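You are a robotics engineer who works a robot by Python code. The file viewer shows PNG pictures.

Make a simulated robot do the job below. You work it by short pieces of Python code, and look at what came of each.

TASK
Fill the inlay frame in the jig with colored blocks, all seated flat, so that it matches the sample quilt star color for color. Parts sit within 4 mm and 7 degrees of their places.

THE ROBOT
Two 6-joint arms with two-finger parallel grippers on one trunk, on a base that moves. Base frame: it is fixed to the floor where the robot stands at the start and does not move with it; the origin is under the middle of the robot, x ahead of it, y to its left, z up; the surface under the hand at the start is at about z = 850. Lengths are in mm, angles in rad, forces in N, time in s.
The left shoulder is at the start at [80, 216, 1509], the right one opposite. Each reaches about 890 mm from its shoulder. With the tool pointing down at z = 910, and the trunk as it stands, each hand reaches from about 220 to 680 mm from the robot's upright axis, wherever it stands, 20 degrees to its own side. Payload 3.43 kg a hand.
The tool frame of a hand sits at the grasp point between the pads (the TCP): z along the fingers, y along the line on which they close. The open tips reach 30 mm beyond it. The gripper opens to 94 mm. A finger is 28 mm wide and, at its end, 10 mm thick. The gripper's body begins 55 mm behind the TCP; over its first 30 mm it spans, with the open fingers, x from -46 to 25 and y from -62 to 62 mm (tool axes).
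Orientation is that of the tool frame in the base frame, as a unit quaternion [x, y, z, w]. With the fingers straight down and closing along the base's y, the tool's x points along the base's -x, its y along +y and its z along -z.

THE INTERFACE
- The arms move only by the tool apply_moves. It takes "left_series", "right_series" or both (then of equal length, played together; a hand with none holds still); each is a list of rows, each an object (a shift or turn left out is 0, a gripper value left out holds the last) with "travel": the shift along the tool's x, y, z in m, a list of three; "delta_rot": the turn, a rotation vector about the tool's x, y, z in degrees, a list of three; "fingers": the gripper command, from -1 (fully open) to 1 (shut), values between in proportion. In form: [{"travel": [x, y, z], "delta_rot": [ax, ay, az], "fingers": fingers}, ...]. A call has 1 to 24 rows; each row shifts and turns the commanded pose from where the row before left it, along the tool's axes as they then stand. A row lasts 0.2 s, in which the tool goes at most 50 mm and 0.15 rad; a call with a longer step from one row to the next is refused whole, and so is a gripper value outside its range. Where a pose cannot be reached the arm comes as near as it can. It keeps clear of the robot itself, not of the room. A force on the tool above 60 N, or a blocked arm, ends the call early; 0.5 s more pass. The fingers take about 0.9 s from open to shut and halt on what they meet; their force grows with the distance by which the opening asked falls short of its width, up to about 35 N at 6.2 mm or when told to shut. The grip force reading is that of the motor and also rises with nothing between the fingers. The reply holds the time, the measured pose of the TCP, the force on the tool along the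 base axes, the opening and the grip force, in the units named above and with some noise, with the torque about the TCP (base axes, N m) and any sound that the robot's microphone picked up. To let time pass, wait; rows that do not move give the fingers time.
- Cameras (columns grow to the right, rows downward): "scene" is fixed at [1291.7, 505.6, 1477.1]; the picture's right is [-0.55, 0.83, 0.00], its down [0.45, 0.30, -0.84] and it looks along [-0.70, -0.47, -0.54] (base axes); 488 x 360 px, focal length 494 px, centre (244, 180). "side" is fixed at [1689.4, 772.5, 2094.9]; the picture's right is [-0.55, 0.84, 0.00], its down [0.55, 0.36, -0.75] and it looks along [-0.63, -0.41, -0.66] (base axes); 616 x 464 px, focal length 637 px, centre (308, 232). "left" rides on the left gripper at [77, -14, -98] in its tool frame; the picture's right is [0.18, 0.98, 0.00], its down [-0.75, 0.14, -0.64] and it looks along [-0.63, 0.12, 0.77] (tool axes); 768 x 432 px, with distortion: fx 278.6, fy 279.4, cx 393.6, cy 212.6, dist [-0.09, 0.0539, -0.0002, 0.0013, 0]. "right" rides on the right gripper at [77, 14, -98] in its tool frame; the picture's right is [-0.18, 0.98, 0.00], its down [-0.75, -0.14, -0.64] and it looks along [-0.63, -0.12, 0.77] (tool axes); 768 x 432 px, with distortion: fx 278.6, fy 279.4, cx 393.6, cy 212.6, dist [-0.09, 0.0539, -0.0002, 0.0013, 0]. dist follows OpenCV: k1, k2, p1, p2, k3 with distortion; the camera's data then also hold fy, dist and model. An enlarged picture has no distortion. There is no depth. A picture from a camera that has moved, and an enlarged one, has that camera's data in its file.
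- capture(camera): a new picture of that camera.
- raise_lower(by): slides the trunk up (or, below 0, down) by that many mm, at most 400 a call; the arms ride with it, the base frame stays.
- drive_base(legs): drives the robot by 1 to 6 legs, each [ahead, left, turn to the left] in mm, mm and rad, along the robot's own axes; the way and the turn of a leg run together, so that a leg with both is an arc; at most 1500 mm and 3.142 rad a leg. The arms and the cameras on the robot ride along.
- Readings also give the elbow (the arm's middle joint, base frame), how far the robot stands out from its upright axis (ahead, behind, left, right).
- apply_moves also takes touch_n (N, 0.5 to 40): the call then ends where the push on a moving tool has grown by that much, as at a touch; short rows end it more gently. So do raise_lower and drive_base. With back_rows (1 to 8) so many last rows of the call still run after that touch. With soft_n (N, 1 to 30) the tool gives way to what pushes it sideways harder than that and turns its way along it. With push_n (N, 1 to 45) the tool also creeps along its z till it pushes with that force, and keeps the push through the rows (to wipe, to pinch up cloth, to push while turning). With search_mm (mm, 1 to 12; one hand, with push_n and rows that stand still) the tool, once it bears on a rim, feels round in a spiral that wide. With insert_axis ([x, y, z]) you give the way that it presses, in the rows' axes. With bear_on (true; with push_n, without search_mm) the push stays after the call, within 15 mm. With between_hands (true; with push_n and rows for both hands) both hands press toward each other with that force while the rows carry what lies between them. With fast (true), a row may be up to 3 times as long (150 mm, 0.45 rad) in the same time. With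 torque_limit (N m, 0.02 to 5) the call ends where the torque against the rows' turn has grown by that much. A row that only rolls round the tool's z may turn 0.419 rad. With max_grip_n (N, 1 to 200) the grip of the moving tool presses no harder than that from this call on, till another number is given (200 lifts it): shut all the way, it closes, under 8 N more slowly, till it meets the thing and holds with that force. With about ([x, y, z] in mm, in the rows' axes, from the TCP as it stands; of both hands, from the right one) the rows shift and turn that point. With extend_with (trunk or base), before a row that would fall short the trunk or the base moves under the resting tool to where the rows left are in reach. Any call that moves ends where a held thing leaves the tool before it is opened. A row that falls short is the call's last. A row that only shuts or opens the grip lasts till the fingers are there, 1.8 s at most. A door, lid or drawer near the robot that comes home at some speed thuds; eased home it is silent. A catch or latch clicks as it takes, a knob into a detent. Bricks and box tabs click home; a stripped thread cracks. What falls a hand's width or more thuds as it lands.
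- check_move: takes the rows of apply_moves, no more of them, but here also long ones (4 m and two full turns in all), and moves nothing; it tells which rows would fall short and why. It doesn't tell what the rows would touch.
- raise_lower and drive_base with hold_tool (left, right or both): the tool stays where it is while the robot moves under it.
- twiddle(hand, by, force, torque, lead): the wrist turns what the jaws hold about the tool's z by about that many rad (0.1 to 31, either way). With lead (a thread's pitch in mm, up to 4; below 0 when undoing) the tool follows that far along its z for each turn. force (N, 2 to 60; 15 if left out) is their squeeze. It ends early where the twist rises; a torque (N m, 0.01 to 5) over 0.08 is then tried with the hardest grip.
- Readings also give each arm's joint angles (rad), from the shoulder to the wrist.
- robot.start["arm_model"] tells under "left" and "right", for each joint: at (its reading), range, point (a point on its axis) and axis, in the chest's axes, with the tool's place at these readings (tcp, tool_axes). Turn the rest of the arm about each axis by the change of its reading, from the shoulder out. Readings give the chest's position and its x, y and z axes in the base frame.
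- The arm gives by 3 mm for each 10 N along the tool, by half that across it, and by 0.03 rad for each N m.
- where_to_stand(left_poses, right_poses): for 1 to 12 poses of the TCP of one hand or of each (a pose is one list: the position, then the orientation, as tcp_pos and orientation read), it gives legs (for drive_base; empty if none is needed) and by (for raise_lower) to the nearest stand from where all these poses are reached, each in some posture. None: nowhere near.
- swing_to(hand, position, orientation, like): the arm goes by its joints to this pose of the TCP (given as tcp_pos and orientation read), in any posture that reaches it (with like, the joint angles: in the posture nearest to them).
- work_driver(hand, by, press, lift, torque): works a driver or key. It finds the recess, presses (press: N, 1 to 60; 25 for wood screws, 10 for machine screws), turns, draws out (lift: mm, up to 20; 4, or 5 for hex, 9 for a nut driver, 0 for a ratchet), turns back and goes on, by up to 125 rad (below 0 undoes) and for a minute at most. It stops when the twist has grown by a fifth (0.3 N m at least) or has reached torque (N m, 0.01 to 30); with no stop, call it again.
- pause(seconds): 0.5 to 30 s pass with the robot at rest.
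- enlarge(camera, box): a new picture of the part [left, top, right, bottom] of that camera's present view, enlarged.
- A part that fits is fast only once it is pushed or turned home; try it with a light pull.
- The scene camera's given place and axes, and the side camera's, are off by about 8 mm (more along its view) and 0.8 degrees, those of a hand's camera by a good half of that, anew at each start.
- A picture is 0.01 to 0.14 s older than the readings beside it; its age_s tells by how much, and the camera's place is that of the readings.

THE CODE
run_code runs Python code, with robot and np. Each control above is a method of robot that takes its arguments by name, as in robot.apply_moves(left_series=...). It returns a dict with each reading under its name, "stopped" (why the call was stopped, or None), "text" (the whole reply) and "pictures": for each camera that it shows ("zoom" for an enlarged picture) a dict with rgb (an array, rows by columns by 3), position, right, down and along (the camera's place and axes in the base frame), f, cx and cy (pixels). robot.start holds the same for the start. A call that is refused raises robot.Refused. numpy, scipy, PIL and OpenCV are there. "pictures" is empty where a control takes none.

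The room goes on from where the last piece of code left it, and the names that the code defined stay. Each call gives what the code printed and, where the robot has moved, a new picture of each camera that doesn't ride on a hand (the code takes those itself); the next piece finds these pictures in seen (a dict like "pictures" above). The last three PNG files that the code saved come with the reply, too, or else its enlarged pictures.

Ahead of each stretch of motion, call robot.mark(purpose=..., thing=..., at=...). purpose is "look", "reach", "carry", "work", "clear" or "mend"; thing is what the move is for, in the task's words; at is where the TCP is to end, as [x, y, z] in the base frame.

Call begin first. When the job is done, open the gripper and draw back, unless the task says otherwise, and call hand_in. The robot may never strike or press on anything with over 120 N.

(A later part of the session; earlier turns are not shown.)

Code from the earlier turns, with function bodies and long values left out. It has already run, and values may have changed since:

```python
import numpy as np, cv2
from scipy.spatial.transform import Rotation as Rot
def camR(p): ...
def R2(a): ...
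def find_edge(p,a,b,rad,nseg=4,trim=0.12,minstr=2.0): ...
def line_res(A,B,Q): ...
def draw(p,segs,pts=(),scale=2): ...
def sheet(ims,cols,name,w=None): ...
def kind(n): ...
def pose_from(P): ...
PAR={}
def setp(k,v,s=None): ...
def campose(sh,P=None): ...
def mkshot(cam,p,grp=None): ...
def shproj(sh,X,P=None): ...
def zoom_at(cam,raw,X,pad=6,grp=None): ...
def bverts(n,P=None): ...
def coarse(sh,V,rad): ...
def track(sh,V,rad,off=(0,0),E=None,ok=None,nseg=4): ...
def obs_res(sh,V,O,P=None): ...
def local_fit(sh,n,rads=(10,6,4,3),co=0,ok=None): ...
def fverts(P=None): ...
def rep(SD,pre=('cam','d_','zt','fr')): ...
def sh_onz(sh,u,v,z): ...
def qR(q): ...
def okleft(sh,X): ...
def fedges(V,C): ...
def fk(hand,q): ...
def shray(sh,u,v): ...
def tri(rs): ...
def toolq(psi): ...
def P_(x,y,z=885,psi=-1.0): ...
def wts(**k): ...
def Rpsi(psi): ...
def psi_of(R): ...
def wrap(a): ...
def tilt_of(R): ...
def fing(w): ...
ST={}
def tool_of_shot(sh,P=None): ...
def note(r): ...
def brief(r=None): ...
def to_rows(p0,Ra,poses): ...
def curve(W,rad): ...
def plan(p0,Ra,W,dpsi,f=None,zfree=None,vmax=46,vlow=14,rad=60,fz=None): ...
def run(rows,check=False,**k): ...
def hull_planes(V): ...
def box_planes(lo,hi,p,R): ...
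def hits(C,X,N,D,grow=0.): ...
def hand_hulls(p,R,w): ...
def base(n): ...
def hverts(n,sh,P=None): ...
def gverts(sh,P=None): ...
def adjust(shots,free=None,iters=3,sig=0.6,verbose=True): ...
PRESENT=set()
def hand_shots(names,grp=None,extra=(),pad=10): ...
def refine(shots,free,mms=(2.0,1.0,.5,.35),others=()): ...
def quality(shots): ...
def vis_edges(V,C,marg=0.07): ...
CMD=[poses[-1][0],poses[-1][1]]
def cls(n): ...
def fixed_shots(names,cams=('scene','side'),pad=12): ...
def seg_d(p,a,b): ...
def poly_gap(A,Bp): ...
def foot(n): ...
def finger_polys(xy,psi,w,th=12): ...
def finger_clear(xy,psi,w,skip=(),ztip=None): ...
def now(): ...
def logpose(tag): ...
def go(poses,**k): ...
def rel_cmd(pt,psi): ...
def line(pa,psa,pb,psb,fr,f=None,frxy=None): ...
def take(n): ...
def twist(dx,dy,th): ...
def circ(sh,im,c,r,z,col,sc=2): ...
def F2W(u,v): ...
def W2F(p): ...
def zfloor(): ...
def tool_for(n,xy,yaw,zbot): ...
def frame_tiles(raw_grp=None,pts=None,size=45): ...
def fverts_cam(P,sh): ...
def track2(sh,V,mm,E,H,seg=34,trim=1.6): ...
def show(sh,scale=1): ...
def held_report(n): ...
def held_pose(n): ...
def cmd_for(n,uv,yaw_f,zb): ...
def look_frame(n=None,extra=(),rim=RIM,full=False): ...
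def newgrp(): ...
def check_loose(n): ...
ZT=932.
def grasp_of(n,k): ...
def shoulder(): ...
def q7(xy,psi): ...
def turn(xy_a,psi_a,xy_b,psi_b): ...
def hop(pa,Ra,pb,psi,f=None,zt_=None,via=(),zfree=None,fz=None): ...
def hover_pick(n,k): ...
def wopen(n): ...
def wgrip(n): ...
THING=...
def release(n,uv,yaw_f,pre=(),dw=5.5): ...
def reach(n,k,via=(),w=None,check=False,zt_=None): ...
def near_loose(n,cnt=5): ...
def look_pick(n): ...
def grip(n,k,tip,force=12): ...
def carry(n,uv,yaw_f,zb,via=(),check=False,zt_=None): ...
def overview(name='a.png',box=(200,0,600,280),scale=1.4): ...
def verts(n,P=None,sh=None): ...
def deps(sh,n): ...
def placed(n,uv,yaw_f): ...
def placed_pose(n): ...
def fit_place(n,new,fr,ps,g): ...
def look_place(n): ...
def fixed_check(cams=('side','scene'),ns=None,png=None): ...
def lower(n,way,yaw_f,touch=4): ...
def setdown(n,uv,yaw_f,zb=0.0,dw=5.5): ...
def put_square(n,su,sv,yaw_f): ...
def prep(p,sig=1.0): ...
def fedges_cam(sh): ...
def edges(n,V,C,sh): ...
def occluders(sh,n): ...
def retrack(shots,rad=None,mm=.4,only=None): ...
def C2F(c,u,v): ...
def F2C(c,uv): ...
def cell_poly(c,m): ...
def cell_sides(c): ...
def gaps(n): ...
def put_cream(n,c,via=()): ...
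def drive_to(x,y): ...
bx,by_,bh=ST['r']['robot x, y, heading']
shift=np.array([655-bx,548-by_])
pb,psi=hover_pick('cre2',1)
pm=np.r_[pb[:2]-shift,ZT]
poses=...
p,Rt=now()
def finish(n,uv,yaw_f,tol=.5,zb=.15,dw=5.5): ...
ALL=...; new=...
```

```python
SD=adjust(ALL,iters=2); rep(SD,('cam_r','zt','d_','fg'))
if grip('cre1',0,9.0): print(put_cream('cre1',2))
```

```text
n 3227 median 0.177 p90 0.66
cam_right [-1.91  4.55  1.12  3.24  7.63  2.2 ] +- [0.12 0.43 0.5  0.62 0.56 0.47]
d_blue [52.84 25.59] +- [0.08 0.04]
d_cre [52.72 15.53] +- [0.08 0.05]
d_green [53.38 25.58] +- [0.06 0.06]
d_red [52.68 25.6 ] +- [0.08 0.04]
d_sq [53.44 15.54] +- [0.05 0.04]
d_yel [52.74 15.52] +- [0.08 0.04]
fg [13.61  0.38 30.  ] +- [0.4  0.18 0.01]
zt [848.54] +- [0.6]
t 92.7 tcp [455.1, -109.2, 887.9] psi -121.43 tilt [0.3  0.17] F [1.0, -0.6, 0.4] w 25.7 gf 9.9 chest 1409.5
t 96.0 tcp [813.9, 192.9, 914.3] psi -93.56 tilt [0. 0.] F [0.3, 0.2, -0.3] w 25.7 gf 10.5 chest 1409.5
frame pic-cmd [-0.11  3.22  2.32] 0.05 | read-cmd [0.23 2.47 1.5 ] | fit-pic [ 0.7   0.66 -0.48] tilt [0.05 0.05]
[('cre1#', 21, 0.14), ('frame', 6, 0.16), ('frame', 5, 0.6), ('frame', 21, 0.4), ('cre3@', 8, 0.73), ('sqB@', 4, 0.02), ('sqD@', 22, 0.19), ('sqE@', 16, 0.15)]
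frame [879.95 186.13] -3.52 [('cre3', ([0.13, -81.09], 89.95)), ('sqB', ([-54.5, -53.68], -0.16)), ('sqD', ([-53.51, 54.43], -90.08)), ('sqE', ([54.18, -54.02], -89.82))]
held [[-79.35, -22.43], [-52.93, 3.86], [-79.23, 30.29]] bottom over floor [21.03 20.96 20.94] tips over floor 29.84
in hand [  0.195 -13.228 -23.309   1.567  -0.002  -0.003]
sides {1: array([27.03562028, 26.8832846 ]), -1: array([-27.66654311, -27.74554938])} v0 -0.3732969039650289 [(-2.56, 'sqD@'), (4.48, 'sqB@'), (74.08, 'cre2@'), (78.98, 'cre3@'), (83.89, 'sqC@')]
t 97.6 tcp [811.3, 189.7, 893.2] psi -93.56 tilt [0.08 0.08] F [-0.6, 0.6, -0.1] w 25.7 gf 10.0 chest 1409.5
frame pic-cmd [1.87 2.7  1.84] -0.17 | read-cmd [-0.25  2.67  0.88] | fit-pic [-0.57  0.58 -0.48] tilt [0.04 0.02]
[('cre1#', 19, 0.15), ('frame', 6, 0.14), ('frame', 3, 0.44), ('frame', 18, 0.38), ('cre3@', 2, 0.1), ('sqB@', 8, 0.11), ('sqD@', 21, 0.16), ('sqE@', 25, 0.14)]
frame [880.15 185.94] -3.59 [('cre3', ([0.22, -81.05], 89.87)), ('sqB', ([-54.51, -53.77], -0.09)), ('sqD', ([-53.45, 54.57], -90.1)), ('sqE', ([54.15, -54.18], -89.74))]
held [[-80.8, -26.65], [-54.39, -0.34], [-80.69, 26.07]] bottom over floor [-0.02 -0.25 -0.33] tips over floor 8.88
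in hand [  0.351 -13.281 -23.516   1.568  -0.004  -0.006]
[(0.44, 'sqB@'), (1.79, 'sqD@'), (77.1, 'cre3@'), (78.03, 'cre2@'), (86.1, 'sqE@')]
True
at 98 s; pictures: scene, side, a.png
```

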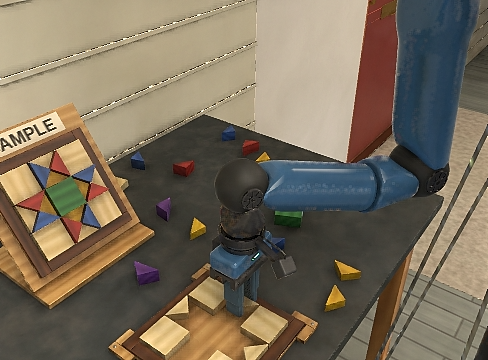

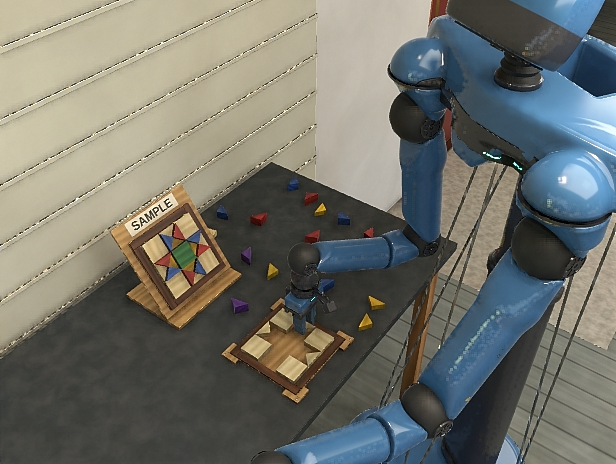

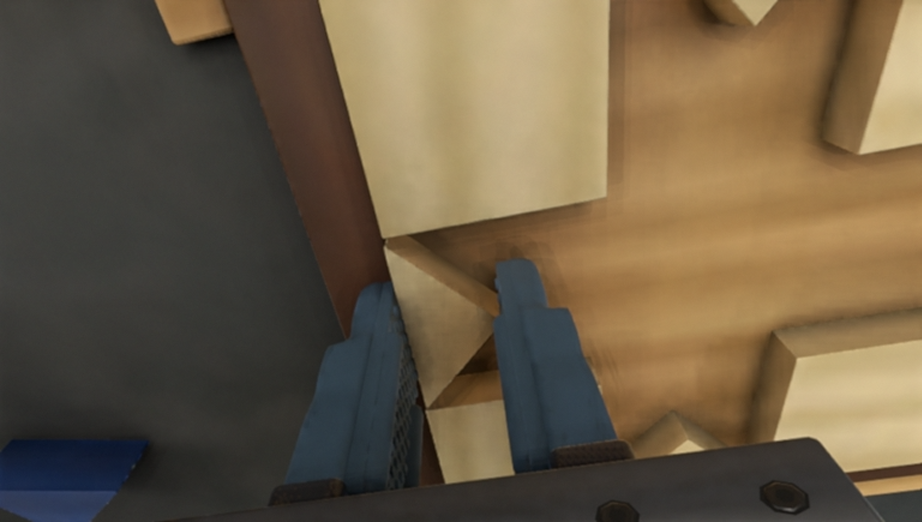

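```python
_logpose=logpose
def logpose(tag):
    _logpose(tag); CMD[0]=now()[0].copy()
CMD[0]=now()[0].copy()
finish('cre1',C2F(2,81.3,-0.37),0.)
print(check_loose('cre4'),finger_clear(*grasp_of('cre4',0),44,['cre4']))
if reach('cre4',0,via=[(630,10)]): new=look_pick('cre4'); ALL+=new; fixed_check(cams=('side',))
```

```text
error [ 0.55 -0.66] -0.2 -0.11
t 98.4 tcp [811.5, 190.0, 893.2] psi -93.16 tilt [0.17 0.16] F [0.1, 0.6, 0.1] w 31.9 gf 0.1 chest 1409.5
[('scene', 13, [0.23, -0.0, -0.01], 0.19), ('side', 15, [0.12, 0.24, 0.02], 0.28)] [(np.float64(46.7), 'blue3'), (np.float64(83.1), 'blue3'), (np.float64(86.6), 'red2')]
t 103.1 tcp [654.2, -237.8, 905.4] psi 53.9 tilt [0.31 0.16] F [0.0, 0.7, 0.5] w 43.7 gf 0.1 chest 1409.5
hover pic-cmd [-1.14 -1.6  -1.76] -0.11 | read-cmd [-0.57 -1.27 -1.67] | fit-pic [0.44 0.08 0.08] tilt [0.42 0.1 ]
   [('cre4', 26, 0.24)]
   [('red2', 41, 0.74)]
shift of cre4 [ 0.01 -0.03 -0.  ]
side frame [880.4  186.31] -3.55 [('cre1', ([-81.23, 1.05], 0.22)), ('cre2', ([0.79, 81.63], -89.97)), ('cre3', ([0.25, -81.08], 89.91)), ('sqB', ([-54.48, -53.69], -0.16)), ('sqC', ([54.5, 53.98], -90.06)), ('sqD', ([-53.43, 54.7], -90.08)), ('sqE', ([54.36, -54.2], -89.77))]
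at 103 s; pictures: scene, side, a.png
```

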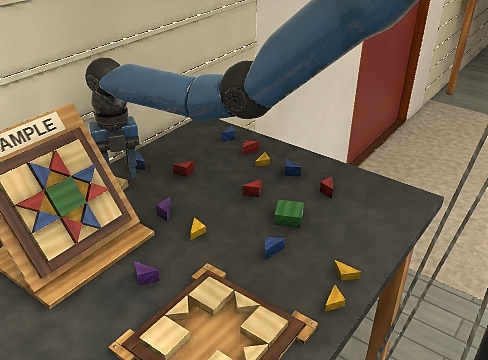

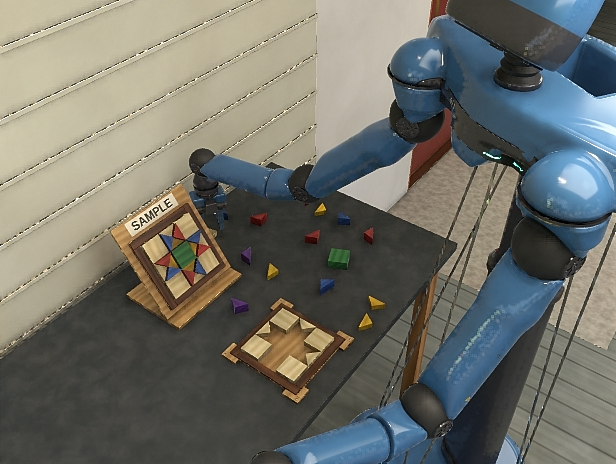

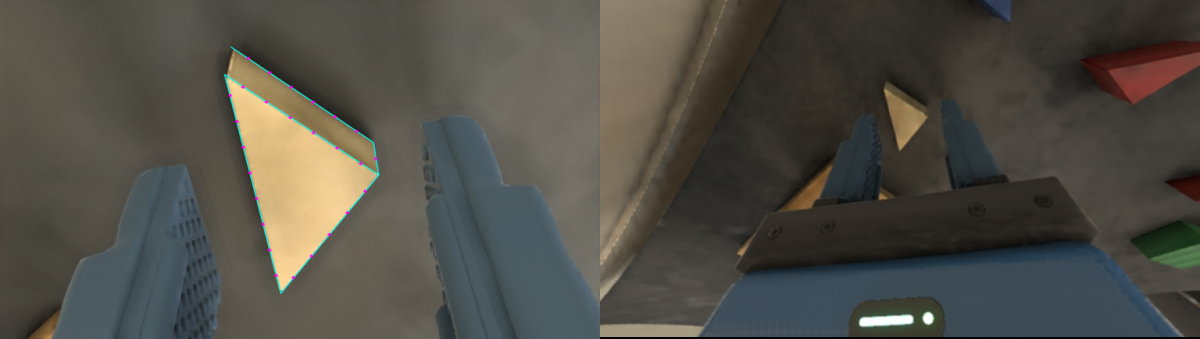

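```python
if grip('cre4',0,9.0): print(put_cream('cre4',0,via=[(648,30)]))
```

```text
t 105.9 tcp [655.1, -238.3, 887.9] psi 53.85 tilt [0.15 0.21] F [-0.2, 0.2, -1.0] w 25.5 gf 10.1 chest 1409.5
t 109.6 tcp [945.9, 181.1, 914.4] psi 86.27 tilt [0.01 0.32] F [0.1, 0.0, -0.4] w 25.5 gf 9.7 chest 1408.7
frame pic-cmd [-2.11 -0.17  0.54] -0.1 | read-cmd [-0.74 -0.66  1.6 ] | fit-pic [1.6  0.16 0.25] tilt [0.01 0.25]
[('cre4#', 21, 0.18), ('frame', 14, 0.22), ('frame', 5, 0.15), ('frame', 6, 0.09), ('cre1@', 28, 0.73), ('cre2@', 10, 0.15), ('sqC@', 5, 0.21), ('sqD@', 31, 0.53), ('sqE@', 21, 0.1)]
frame [879.66 185.92] -3.62 [('cre1', ([-81.01, 1.16], -0.12)), ('cre2', ([0.93, 81.48], -89.92)), ('sqC', ([54.55, 54.12], -90.14)), ('sqD', ([-53.15, 54.69], -90.13)), ('sqE', ([54.57, -54.27], -89.76))]
held [[79.99, 26.4], [53.5, 0.17], [79.72, -26.32]] bottom over floor [19.25 19.52 19.56] tips over floor 28.79
in hand [ -0.013 -13.319 -23.862   1.567   0.005   0.011]
sides {1: array([27.45721599, 27.32992039]), -1: array([-27.6593841, -27.4363223])} v0 -0.07714250275409995 [(0.84, 'sqC@'), (1.21, 'sqE@'), (75.99, 'cre2@'), (76.43, 'cre3@'), (84.7, 'sqD@')]
t 111.1 tcp [945.4, 181.0, 896.6] psi 86.76 tilt [0.01 0.32] F [0.9, -0.1, -0.5] w 25.5 gf 9.8 chest 1409.6
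frame pic-cmd [-0.46  0.44  0.87] -0.03 | read-cmd [-2.05 -0.48  1.95] | fit-pic [ 0.39 -0.44  0.41] tilt [0.15 0.2 ]
[('cre4#', 19, 0.17), ('frame', 10, 0.44), ('frame', 2, 0.31), ('frame', 6, 0.15), ('cre1@', 27, 0.78), ('cre2@', 2, 0.07), ('sqC@', 8, 0.06), ('sqD@', 25, 0.56), ('sqE@', 21, 0.15)]
frame [879.49 186.1 ] -3.68 [('cre1', ([-81.0, 1.21], -0.16)), ('cre2', ([0.89, 81.46], -89.96)), ('sqC', ([54.59, 54.09], -90.1)), ('sqD', ([-53.08, 54.74], -90.29)), ('sqE', ([54.57, -54.27], -89.77))]
held [[81.14, 26.19], [54.93, -0.32], [81.45, -26.53]] bottom over floor [1.65 1.94 2.  ] tips over floor 11.13
in hand [ -0.012 -13.282 -23.789   1.57    0.005   0.011]
[(1.03, 'sqC@'), (1.06, 'sqE@'), (77.18, 'cre2@'), (77.2, 'cre3@'), (86.2, 'sqD@')]
True
at 111 s; pictures: scene, side, a.png
```

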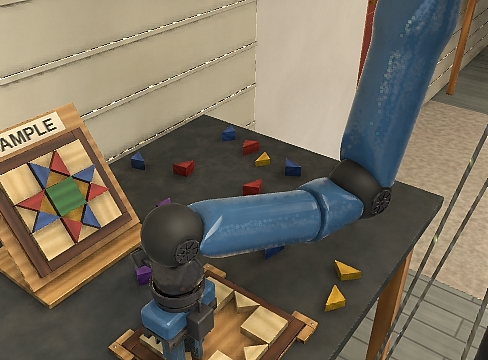

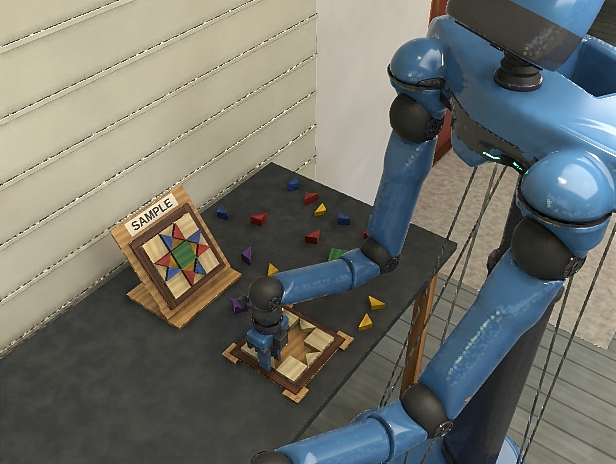

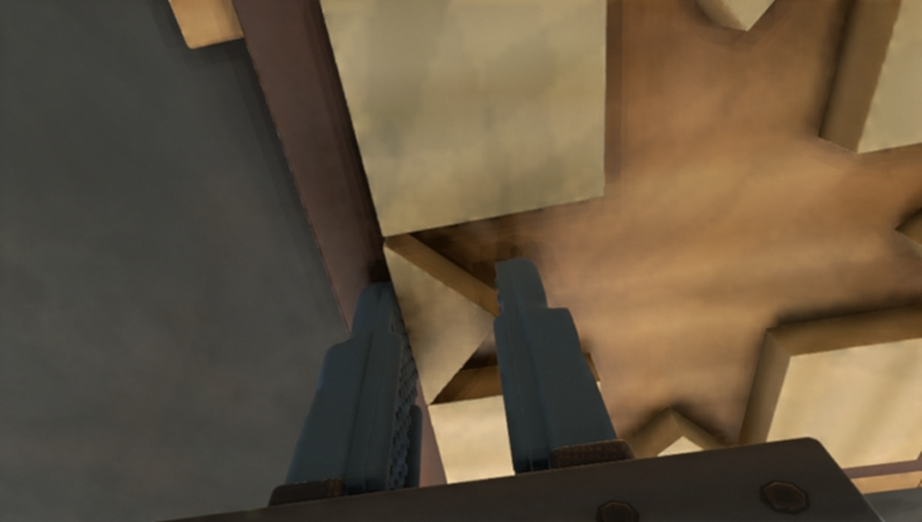

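```python
finish('cre4',(81.3,-0.08),np.pi,zb=0.2)
print(check_loose('blue1'),finger_clear(*grasp_of('blue1',0),44,['blue1']))
if reach('blue1',0,via=[(600,30)]): new=look_pick('blue1'); ALL+=new; fixed_check(cams=('side',),png='b.png')
```

```text
error [-0.01 -0.09] 1.86 0.33
t 111.8 tcp [947.9, 182.2, 894.3] psi 86.35 tilt [0.09 0.24] F [0.7, -0.2, 0.1] w 31.7 gf 0.0 chest 1409.6
[('scene', 16, [0.15, 0.06, 0.0], 0.33), ('side', 13, [0.08, 0.09, 0.01], 0.28)] [(np.float64(31.5), 'red1'), (np.float64(83.9), 'red1'), (np.float64(93.2), 'yel1')]
t 115.9 tcp [329.0, -164.8, 914.0] psi 4.7 tilt [0.1  0.46] F [-0.3, -0.7, 0.0] w 43.4 gf 0.0 chest 1409.6
hover pic-cmd [ 0.31  0.24 -2.45] 0.15 | read-cmd [-0.5  -1.89 -3.13] | fit-pic [-0.1  -1.28 -0.13] tilt [0.08 0.25]
   [('blue1', 26, 0.24)]
   [('red1', 20, 0.21)]
   [('yel1', 18, 0.39)]
   [('blue2', 44, 0.93)]
shift of blue1 [-0.03 -0.02  0.  ]
side frame [880.37 186.32] -3.51 [('cre1', ([-81.08, 1.21], -0.09)), ('cre2', ([0.94, 81.57], -89.96)), ('cre3', ([0.28, -81.08], 89.9)), ('cre4', ([81.41, -0.02], -179.88)), ('sqB', ([-54.42, -53.7], -0.14)), ('sqC', ([54.68, 53.91], -90.05)), ('sqD', ([-53.22, 54.78], -90.2)), ('sqE', ([54.54, -54.27], -89.81))]
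at 116 s; pictures: scene, side, a.png, b.png
```

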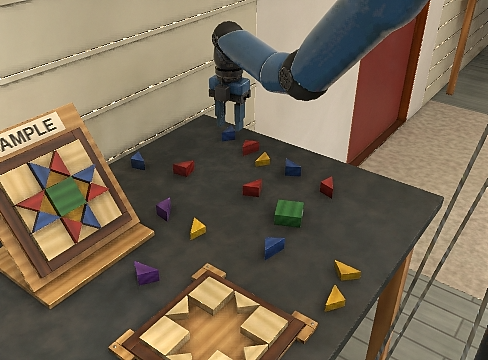

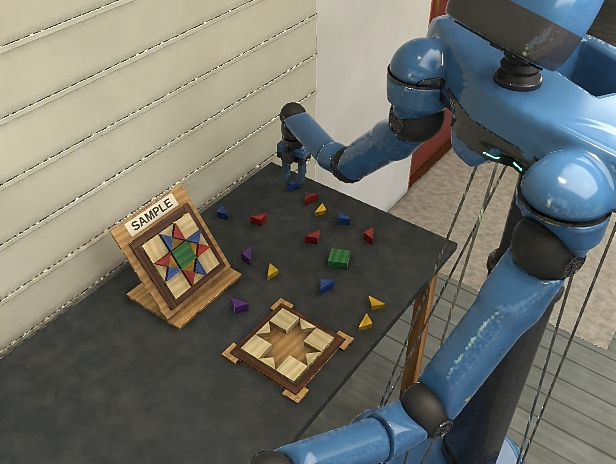

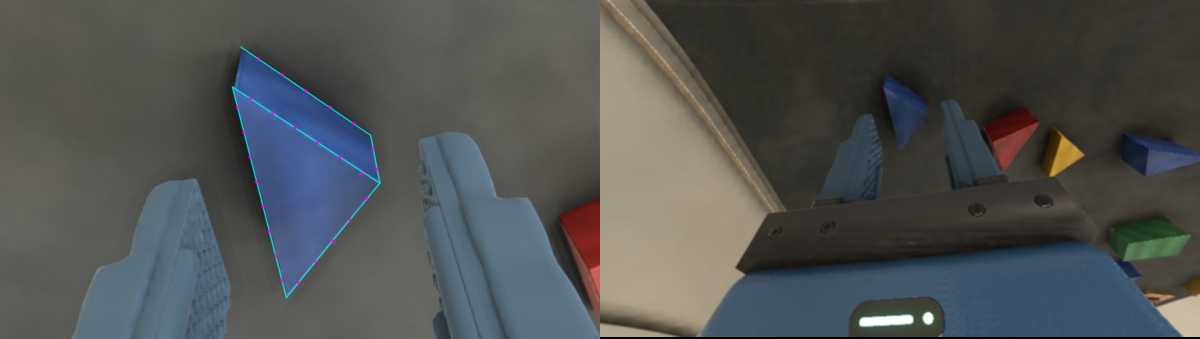

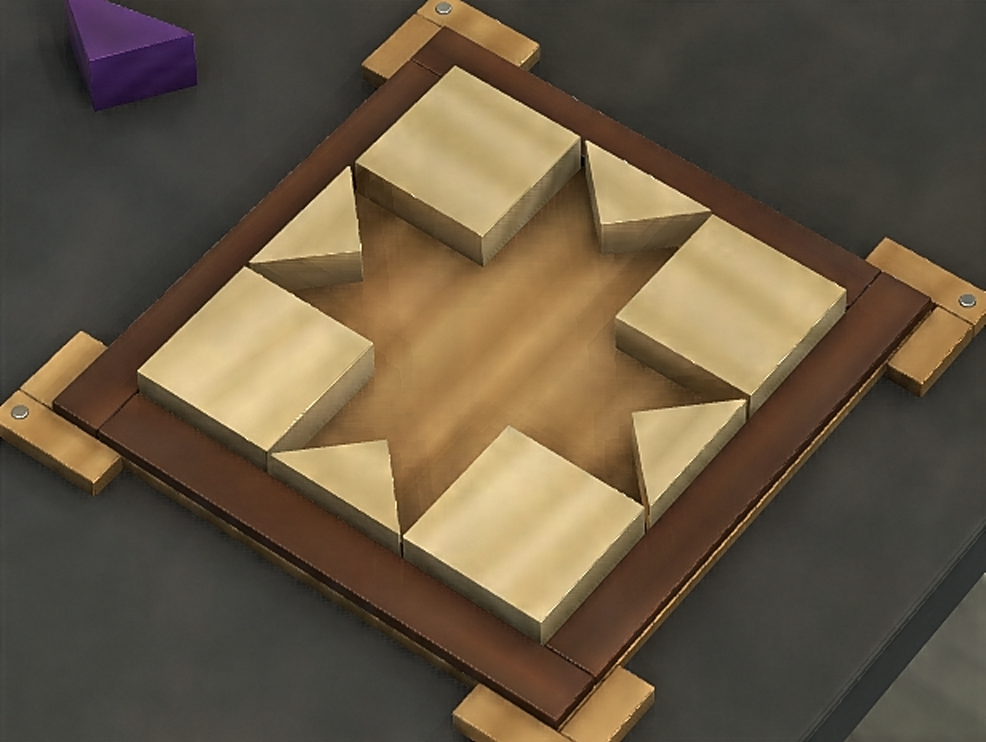

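```python
def in_cell(c,pre):
    for m in PRESENT:
        if m.startswith(pre) and '@' in m:
            P=cell_poly(c,m); ce=P.mean(0)
            if ce[0]>abs(ce[1]): return m,P
    return None,None
def tall_target(n,c):
    s=1 if cls(n)=='blue' else -1; S=cell_sides(c); hh=PAR['d_'+cls(n)][0]/2
    face=np.abs(S[s]).min()*.5+np.abs(S[s]).mean()*.5
    m,Pc=in_cell(c,'cre'); ua,va=Pc[1]
    o,Po=in_cell(c,'red' if s>0 else 'blue')
    g1=0.35 if o is None else max(0.1,(face-hh-s*Po[1][1])*0.42)
    vh=face-g1; ut=min(54.4,ua-s*va+(vh-hh)-0.75)
    return ut,s*vh,s,wrap(c*np.pi/2-s*np.pi/2),o
def put_tall(n,c,via=(),first=True):
    ut,vh,s,yaw,o=tall_target(n,c); assert (o is None)==first
    if not carry(n,C2F(c,ut-4,vh-s*2),yaw,30,via=via,zt_=950): return False
    look_place(n); ut,vh,s,yaw,o=tall_target(n,c); print('target',ut,vh,gaps(n))
    if first: way=[(4,2,26),(4,2,21),(4,2,16),(4,2,11),(3.5,1.8,6),(2.5,1.3,2.2),(.6,.3,1.1),(0,0,.6)]
    else:
        z1=PAR['d_red'][1]+3.6-(PAR['d_red'][1]-30-PAR['h_'+n+'#'][2])   # tips 3.6 over the partner's top
        way=[(4,1.6,26),(4,1.6,21),(4,1.6,16),(4,1.6,z1+3.5),(2.5,.9,z1+1),(.7,.1,z1+.3),(0,0,z1)]
    ok=lower(n,[(C2F(c,ut-du,vh-s*dv),z) for du,dv,z in way],yaw)
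    look_place(n); print(gaps(n)); overview(box=(200,0,600,270),scale=1.2); ST['tt']=(C2F(c,ut,vh),yaw); print(ST['tt']); return ok
if grip('blue1',0,19.5): print(put_tall('blue1',2,via=[(600,40)]))
```

```text
t 118.7 tcp [331.3, -162.9, 898.2] psi 4.81 tilt [-0.02  0.46] F [-0.1, 0.2, 0.4] w 25.6 gf 9.4 chest 1409.6
17 right hand would fall short: row 8, 9 (row 8: joint 5 at its end (1 is at the shoulder); short by 35.0 mm and 0.017 rad; another posture of the arm reaches the last pose; with extend_with the robot looks for a place from which the rows are in reach)
False
at 119 s; pictures: scene, side
```

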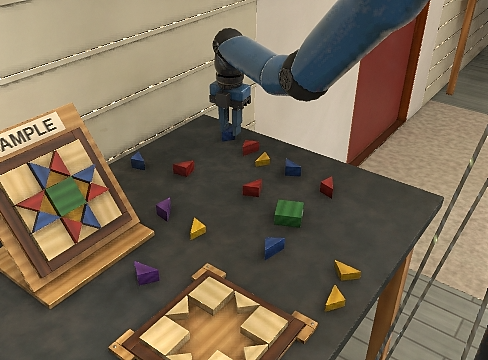

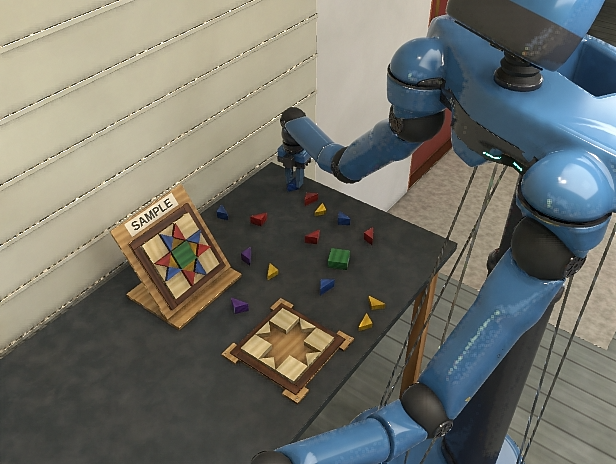

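```python
robot.mark(purpose='carry',thing=THING['blue'],at=[*F2W(-54,-13),905])
r=note(robot.raise_lower(by=25)); brief()
hand_shots([]); p,Rt=now(); CMD[:]=[p,Rpsi(psi_of(Rt))]
print(put_tall('blue1',2,via=[(600,40)]))
```

```text
t 119.7 tcp [330.1, -163.0, 921.9] psi 4.81 tilt [-0.02  0.46] F [0.1, -1.2, -1.1] w 25.6 gf 9.8 chest 1432.3
t 123.3 tcp [829.8, 177.4, 937.0] psi -3.55 tilt [-0.11  0.12] F [-0.6, 0.4, -0.7] w 25.6 gf 10.1 chest 1432.3
frame pic-cmd [1.1  0.25 3.14] 0.05 | read-cmd [ 1.35 -0.5   2.7 ] | fit-pic [-0.05 -0.42  0.35] tilt [-0.25  0.1 ]
[('blue1#', 20, 0.27), ('frame', 2, 1.79), ('frame', 6, 0.74), ('frame', 9, 0.28), ('frame', 12, 0.11), ('frame', 1, 0.47), ('cre1@', 35, 0.1), ('cre2@', 23, 0.18), ('cre3@', 3, 0.07), ('sqB@', 20, 0.06), ('sqC@', 9, 0.17), ('sqD@', 34, 0.5), ('sqE@', 6, 0.15)]
frame [879.53 186.23] -3.64 [('cre1', ([-81.05, 0.89], 0.09)), ('cre2', ([1.1, 81.33], -89.96)), ('cre3', ([0.35, -81.21], 89.99)), ('cre4', ([81.3, -0.08], -180.0)), ('sqB', ([-54.43, -53.8], -0.15)), ('sqC', ([54.49, 53.64], -89.86)), ('sqD', ([-53.25, 54.51], -90.13)), ('sqE', ([54.49, -54.29], -89.65))]
held [[-23.0, -25.16], [-49.36, 1.32], [-75.84, -25.04]] bottom over floor [32.27 32.79 33.25] tips over floor 53.0
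in hand [  0.534 -13.516 -24.63    1.569  -0.      0.015]
target 54.4 26.691965323369303 [(1.95, 'sqB@'), (3.72, 'cre1@'), (26.49, 'sqD@'), (37.47, 'cre3@'), (50.2, 'sqE@')]
t 125.2 tcp [825.5, 175.6, 905.0] psi -3.55 tilt [0.01 0.23] F [0.5, 0.4, -0.2] w 25.6 gf 9.8 chest 1432.3
frame pic-cmd [ 0.44 -0.95 -0.33] 0.0 | read-cmd [ 1.1  -0.86 -0.63] | fit-pic [-0.5   0.41  0.27] tilt [-0.04  0.19]
[('blue1#', 14, 0.1), ('frame', 9, 0.33), ('frame', 11, 1.02), ('frame', 8, 0.43), ('frame', 9, 0.23), ('cre1@', 29, 0.44), ('cre2@', 19, 0.1), ('sqB@', 19, 0.06), ('sqD@', 34, 0.24)]
frame [879.66 186.1 ] -3.53 [('cre1', ([-81.08, 0.89], 0.17)), ('cre2', ([1.18, 81.27], -89.95)), ('cre3', ([0.35, -81.27], 90.03)), ('sqB', ([-54.44, -53.93], -0.14)), ('sqC', ([54.49, 53.64], -89.86)), ('sqD', ([-53.23, 54.46], -90.16))]
held [[-28.38, -26.59], [-54.84, -0.2], [-81.22, -26.66]] bottom over floor [0.28 0.66 0.9 ] tips over floor 20.76
in hand [  0.143 -13.221 -24.533   1.573  -0.001   0.01 ]
[(0.41, 'sqB@'), (0.95, 'cre1@'), (28.01, 'sqD@'), (40.08, 'cre3@'), (55.7, 'sqE@')]
((np.float64(-54.4), np.float64(-26.691965323369296)), 1.5707963267948966)
True
at 125 s; pictures: scene, side, a.png
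```

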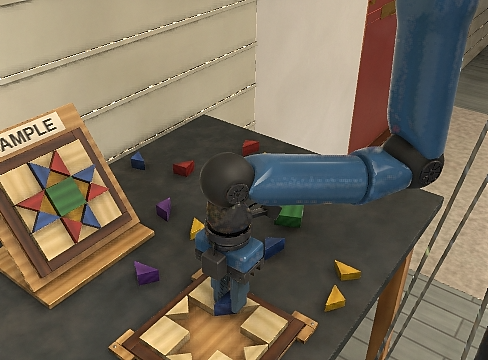

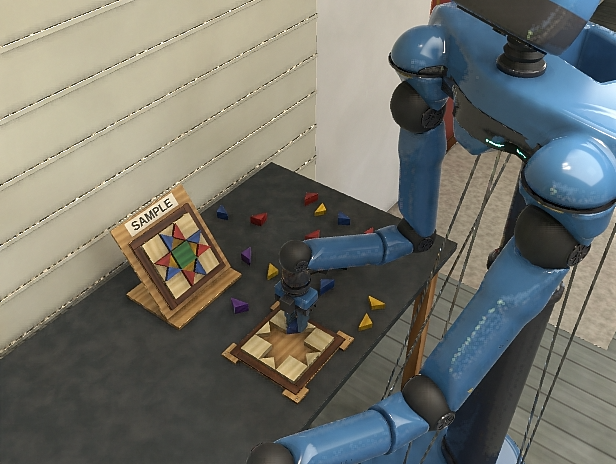

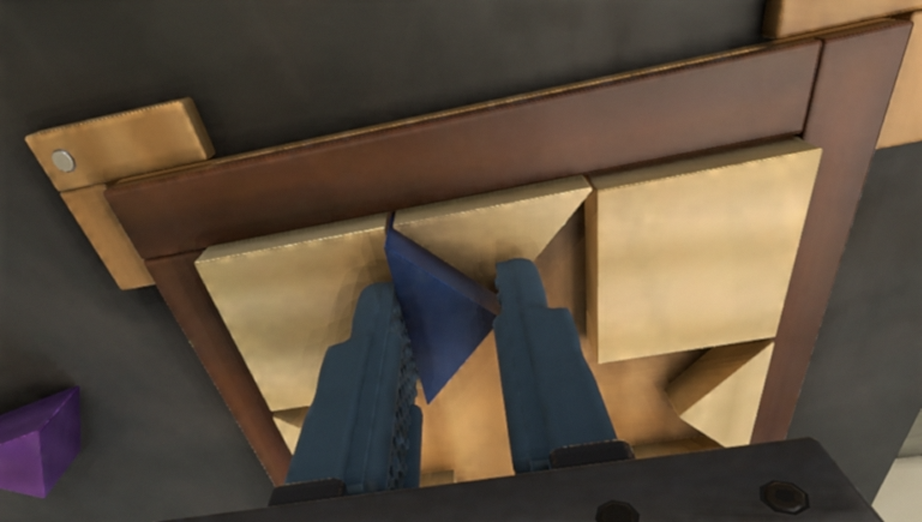

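```python
finish('blue1',*ST['tt'])
print(check_loose('red2'),finger_clear(*grasp_of('red2',0),44,['red2']))
def pick_ok(new,n):
    s=new[0]; O=s['obs'][0][1]
    return s['obs'][0][0]==n and len(O)>=14 and np.median(abs(obs_res(s,verts(n),O)))<.9
if reach('red2',0,zt_=936):
    new=look_pick('red2'); fixed_check(cams=('side',))
    if pick_ok(new,'red2'):
        ALL+=new
        if grip('red2',0,19.5): print(put_tall('red2',3,via=[(660,30)]))
```

```text
error [-0.4   0.07] 0.61 0.08
t 125.9 tcp [825.7, 175.5, 904.7] psi -3.55 tilt [0.01 0.23] F [0.3, 0.4, -0.5] w 31.6 gf 0.0 chest 1432.3
[('scene', 14, [-0.18, 0.27, 0.0], 0.17), ('side', 19, [-0.07, 0.15, -0.0], 0.15)] [(np.float64(73.1), 'blue3'), (np.float64(97.3), 'pur1'), (np.float64(99.0), 'blue3')]
t 128.8 tcp [534.2, -153.7, 915.7] psi -37.92 tilt [0.18 0.18] F [-0.1, 0.0, -0.6] w 43.5 gf 0.0 chest 1433.9
hover pic-cmd [-0.08  0.14 -2.68] -0.24 | read-cmd [-0.41 -0.97 -1.44] | fit-pic [-0.05  0.02  0.12] tilt [0.12 0.15]
   [('red2', 26, 0.22)]
shift of red2 [-0.01  0.   -0.  ]
side frame [880.41 186.42] -3.52 [('blue1', ([-54.23, -26.56], 90.0)), ('cre1', ([-81.1, 0.91], 0.18)), ('cre2', ([1.08, 81.42], -89.93)), ('cre3', ([0.36, -81.23], 90.02)), ('cre4', ([81.41, -0.17], -179.81)), ('sqB', ([-54.43, -53.89], -0.09)), ('sqC', ([54.65, 53.72], -89.9)), ('sqD', ([-53.28, 54.6], -90.11)), ('sqE', ([54.52, -54.35], -89.7))]
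t 131.4 tcp [534.4, -153.5, 899.0] psi -37.56 tilt [0.11 0.33] F [0.0, 0.0, 0.9] w 25.6 gf 9.7 chest 1433.8
t 134.5 tcp [864.3, 135.7, 936.7] psi -93.89 tilt [0.17 0.16] F [0.6, -0.2, 0.2] w 25.6 gf 10.3 chest 1433.1
frame pic-cmd [-0.38  0.58  1.28] -0.35 | read-cmd [-0.11 -0.84  2.4 ] | fit-pic [0.24 0.23 1.7 ] tilt [0.17 0.13]
[('red2#', 20, 0.07), ('frame', 6, 0.18), ('frame', 14, 0.05), ('frame', 15, 0.15), ('blue1@', 33, 0.66), ('cre1@', 20, 0.13), ('sqB@', 8, 0.09), ('sqE@', 34, 0.07)]
frame [879.55 186.01] -3.52 [('blue1', ([-54.52, -26.49], 89.93)), ('cre1', ([-81.18, 0.99], 0.14)), ('cre3', ([0.35, -81.27], 90.03)), ('sqB', ([-54.51, -53.98], -0.28)), ('sqE', ([54.32, -54.5], -89.91))]
held [[-25.61, -76.29], [0.9, -50.12], [-25.26, -23.61]] bottom over floor [32.48 32.53 32.62] tips over floor 52.48
in hand [  0.633 -13.193 -24.31    1.571  -0.003   0.001]
target 54.4 -27.369126871372323 [(2.3, 'sqB@'), (2.83, 'blue1@'), (2.96, 'cre3@'), (26.67, 'sqE@'), (38.55, 'cre1@')]
t 136.5 tcp [861.7, 132.3, 905.0] psi -93.32 tilt [0.17 0.16] F [-0.3, -0.1, -0.3] w 25.6 gf 9.6 chest 1433.1
frame pic-cmd [ 0.01 -0.43 -0.23] -0.11 | read-cmd [-0.37 -0.81 -0.34] | fit-pic [-0.01  0.4   0.01] tilt [0.19 0.1 ]
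[('red2#', 20, 0.34), ('frame', 13, 0.27), ('frame', 14, 0.13), ('frame', 2, 0.54), ('frame', 22, 0.25), ('blue1@', 34, 0.73), ('cre1@', 22, 0.14), ('cre3@', 4, 0.09), ('sqB@', 9, 0.05), ('sqE@', 35, 0.12)]
frame [879.52 185.89] -3.44 [('blue1', ([-54.36, -26.56], 89.94)), ('cre1', ([-81.13, 0.97], 0.12)), ('cre3', ([0.35, -81.14], 89.96)), ('sqB', ([-54.46, -54.02], -0.33)), ('sqE', ([54.4, -54.51], -89.94))]
held [[-27.59, -80.51], [-1.23, -54.19], [-27.55, -27.83]] bottom over floor [0.01 0.17 0.31] tips over floor 20.32
in hand [  0.573 -13.393 -24.524   1.568  -0.002   0.003]
[(0.03, 'sqB@'), (1.44, 'blue1@'), (1.45, 'cre3@'), (28.92, 'sqE@'), (39.74, 'cre1@')]
((np.float64(-27.369126871372334), np.float64(-54.39999999999999)), 0.0)
True
at 136 s; pictures: scene, side, a.png
```

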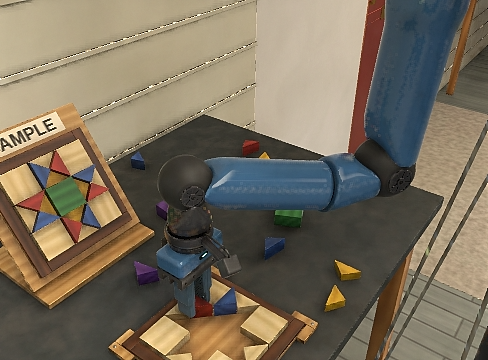

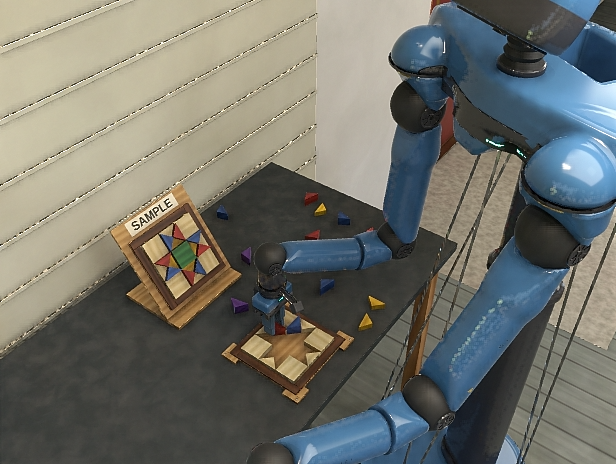

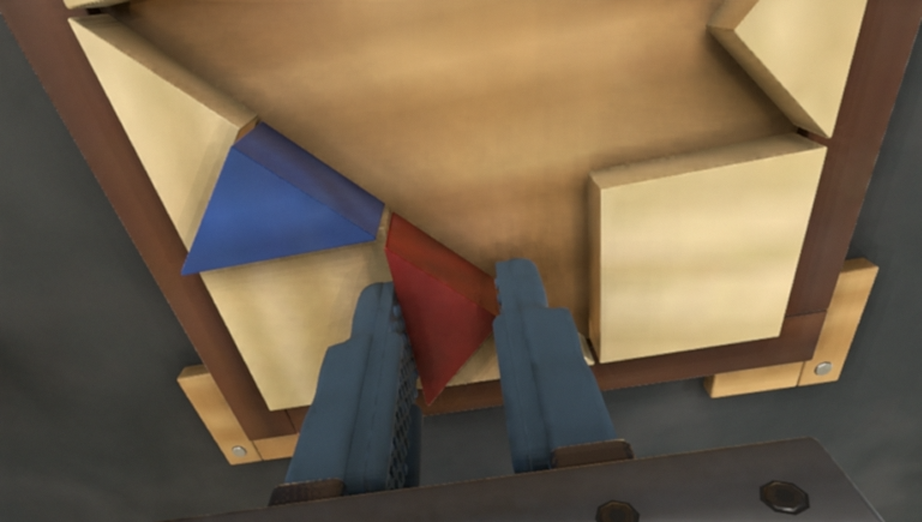

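```python
def fetch(n,k,tip,via=(),zt_=936):
    print(check_loose(n),finger_clear(*grasp_of(n,k),wopen(n),[n]))
    if not reach(n,k,zt_=zt_,via=via): return False
    new=look_pick(n); fixed_check(cams=('side',),png='b.png')
    if not pick_ok(new,n): print('pick not sure'); return False
    ALL.extend(new); return grip(n,k,tip)
finish('red2',*ST['tt'])
if fetch('blue2',0,19.5): print(put_tall('blue2',1,via=[(660,60)]))
```

```text
error [-0.2   0.23] 0.16 -0.04
t 137.2 tcp [861.9, 132.2, 904.7] psi -93.32 tilt [0.17 0.16] F [0.5, 0.2, 0.7] w 31.7 gf 0.0 chest 1433.1
[('scene', 2, [-1.69, 1.02, 0.08], 0.0), ('side', 14, [-0.09, -0.19, -0.0], 0.15)] [(np.float64(48.3), 'yel1'), (np.float64(55.0), 'yel1'), (np.float64(55.8), 'red3')]
13 right hand would fall short: row 6, 7, 8, 9, 10, 11, 12, 13 (row 6: the arm would meet the robot's body; short by 24.0 mm and 0.017 rad; another posture of the arm reaches the last pose; with extend_with the robot looks for a place from which the rows are in reach)
at 137 s; pictures: scene, side, 606_zoom.png, 607_zoom.png
```

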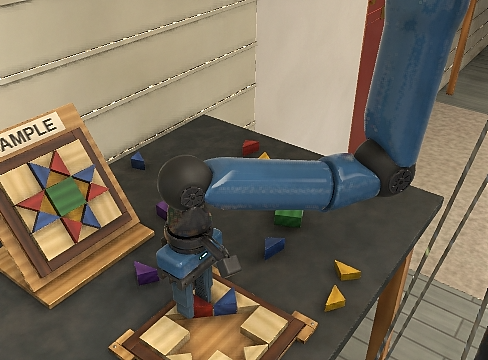

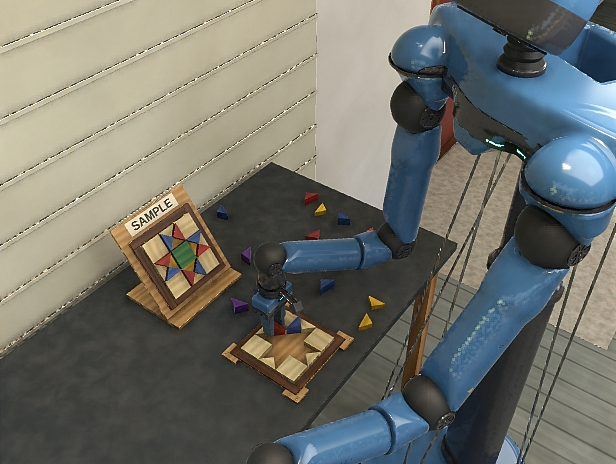

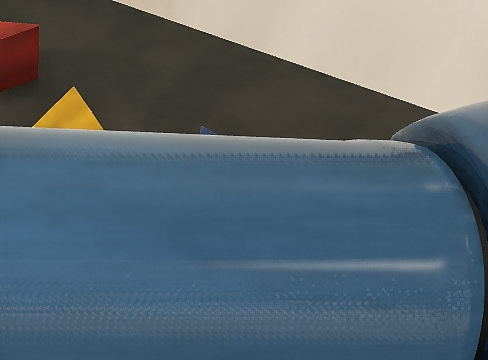

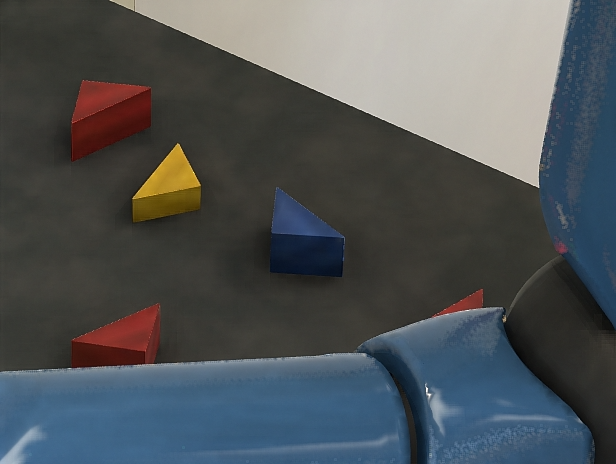

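```python
if fetch('blue2',0,19.5,via=[(620,10)]): print(put_tall('blue2',1,via=[(650,-5)]))
```

```text
[('scene', 5, [-1.17, 2.45, 0.07], 0.04), ('side', 14, [-0.09, -0.19, -0.0], 0.15)] [(np.float64(48.3), 'yel1'), (np.float64(55.0), 'yel1'), (np.float64(55.8), 'red3')]
t 140.3 tcp [398.0, 49.8, 917.6] psi -108.07 tilt [0.19 0.13] F [0.2, 0.0, 0.4] w 43.9 gf 0.1 chest 1433.2
hover pic-cmd [ 1.64 -0.59 -0.48] -0.11 | read-cmd [ 0.43 -1.13  0.47] | fit-pic [-0.34  0.91 -0.17] tilt [0.11 0.06]
   [('blue2', 26, 0.39)]
   [('red3', 50, 0.27)]
   [('yel1', 21, 0.23)]
shift of blue2 [-0.03 -0.07 -0.  ]
side frame [880.48 186.52] -3.49 [('blue1', ([-54.35, -26.51], 89.98)), ('cre1', ([-81.13, 0.94], 0.1)), ('cre2', ([1.09, 81.41], -89.95)), ('cre3', ([0.44, -81.27], 89.94)), ('cre4', ([81.37, -0.25], -179.87)), ('red2', ([-27.13, -54.25], 0.45)), ('sqB', ([-54.47, -53.96], -0.34)), ('sqC', ([54.63, 53.66], -89.92)), ('sqD', ([-53.31, 54.6], -90.12)), ('sqE', ([54.43, -54.5], -89.91))]
t 143.0 tcp [395.5, 50.4, 897.4] psi -108.07 tilt [0.03 0.16] F [0.4, 0.3, 0.5] w 25.3 gf 10.3 chest 1432.4
t 146.7 tcp [869.0, 234.0, 935.3] psi -93.81 tilt [ 0.08 -0.08] F [0.0, -0.7, 0.4] w 25.3 gf 10.4 chest 1432.4
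frame pic-cmd [-1.38 -2.31  0.18] -0.43 | read-cmd [-2.66 -2.85  1.  ] | fit-pic [-0.15  0.63  0.72] tilt [ 0.13 -0.09]
[('blue2#', 20, 0.19), ('frame', 9, 0.17), ('frame', 2, 0.67), ('frame', 1, 0.21), ('frame', 12, 0.26), ('frame', 6, 0.38), ('blue1@', 2, 0.23), ('cre1@', 3, 0.11), ('cre2@', 35, 0.22), ('cre4@', 23, 0.13), ('red2@', 1, 0.01), ('sqC@', 27, 0.15), ('sqD@', 21, 0.1), ('sqE@', 9, 0.09)]
frame [879.57 185.65] -3.52 [('blue1', ([-54.39, -26.49], 89.99)), ('cre1', ([-81.16, 0.86], 0.15)), ('cre2', ([0.99, 81.25], -90.02)), ('cre3', ([0.35, -81.14], 89.96)), ('cre4', ([81.28, -0.25], -179.99)), ('red2', ([-27.47, -54.17], -0.12)), ('sqB', ([-54.46, -54.02], -0.33)), ('sqC', ([54.6, 53.5], -90.02)), ('sqD', ([-53.35, 54.5], -90.12)), ('sqE', ([54.3, -54.44], -89.87))]
held [[-26.04, 21.84], [0.58, 48.06], [-25.64, 74.69]] bottom over floor [30.75 30.62 30.58] tips over floor 50.4
in hand [  0.514 -13.373 -24.123   1.569  -0.004  -0.001]
target 54.4 26.24820867056366 [(0.73, 'sqD@'), (4.74, 'cre2@'), (27.24, 'sqC@'), (35.63, 'blue1@'), (35.65, 'cre1@')]
t 148.5 tcp [870.0, 240.7, 905.9] psi -93.24 tilt [ 0.16 -0.17] F [-0.4, 0.4, 0.3] w 25.3 gf 9.7 chest 1432.4
frame pic-cmd [ 1.02 -0.95  0.32] -0.38 | read-cmd [-0.1  -0.72  0.75] | fit-pic [-0.6   0.34 -0.48] tilt [ 0.14 -0.16]
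[('blue2#', 13, 0.25), ('frame', 8, 0.13), ('frame', 8, 0.56), ('frame', 9, 0.08), ('frame', 11, 0.15), ('cre1@', 1, 0.14), ('cre2@', 12, 0.2), ('cre4@', 18, 0.29), ('sqC@', 26, 0.32), ('sqD@', 11, 0.04)]
frame [879.73 185.56] -3.6 [('blue1', ([-54.39, -26.49], 89.99)), ('cre1', ([-81.11, 0.86], 0.11)), ('cre2', ([0.41, 81.29], -89.76)), ('cre4', ([81.41, -0.79], -179.89)), ('sqC', ([54.62, 53.6], -90.0)), ('sqD', ([-53.27, 54.86], -90.07)), ('sqE', ([54.3, -54.44], -89.87))]
held [[-25.83, 27.65], [0.47, 54.18], [-26.06, 80.49]] bottom over floor [0.36 0.51 0.64] tips over floor 20.19
in hand [  0.524 -13.339 -24.083   1.571  -0.001   0.007]
[(0.44, 'sqD@'), (0.67, 'cre2@'), (27.43, 'sqC@'), (39.28, 'cre1@'), (39.68, 'blue1@')]
((np.float64(-26.248208670563656), np.float64(54.4)), 0.0)
True
at 148 s; pictures: scene, side, b.png, a.png
```

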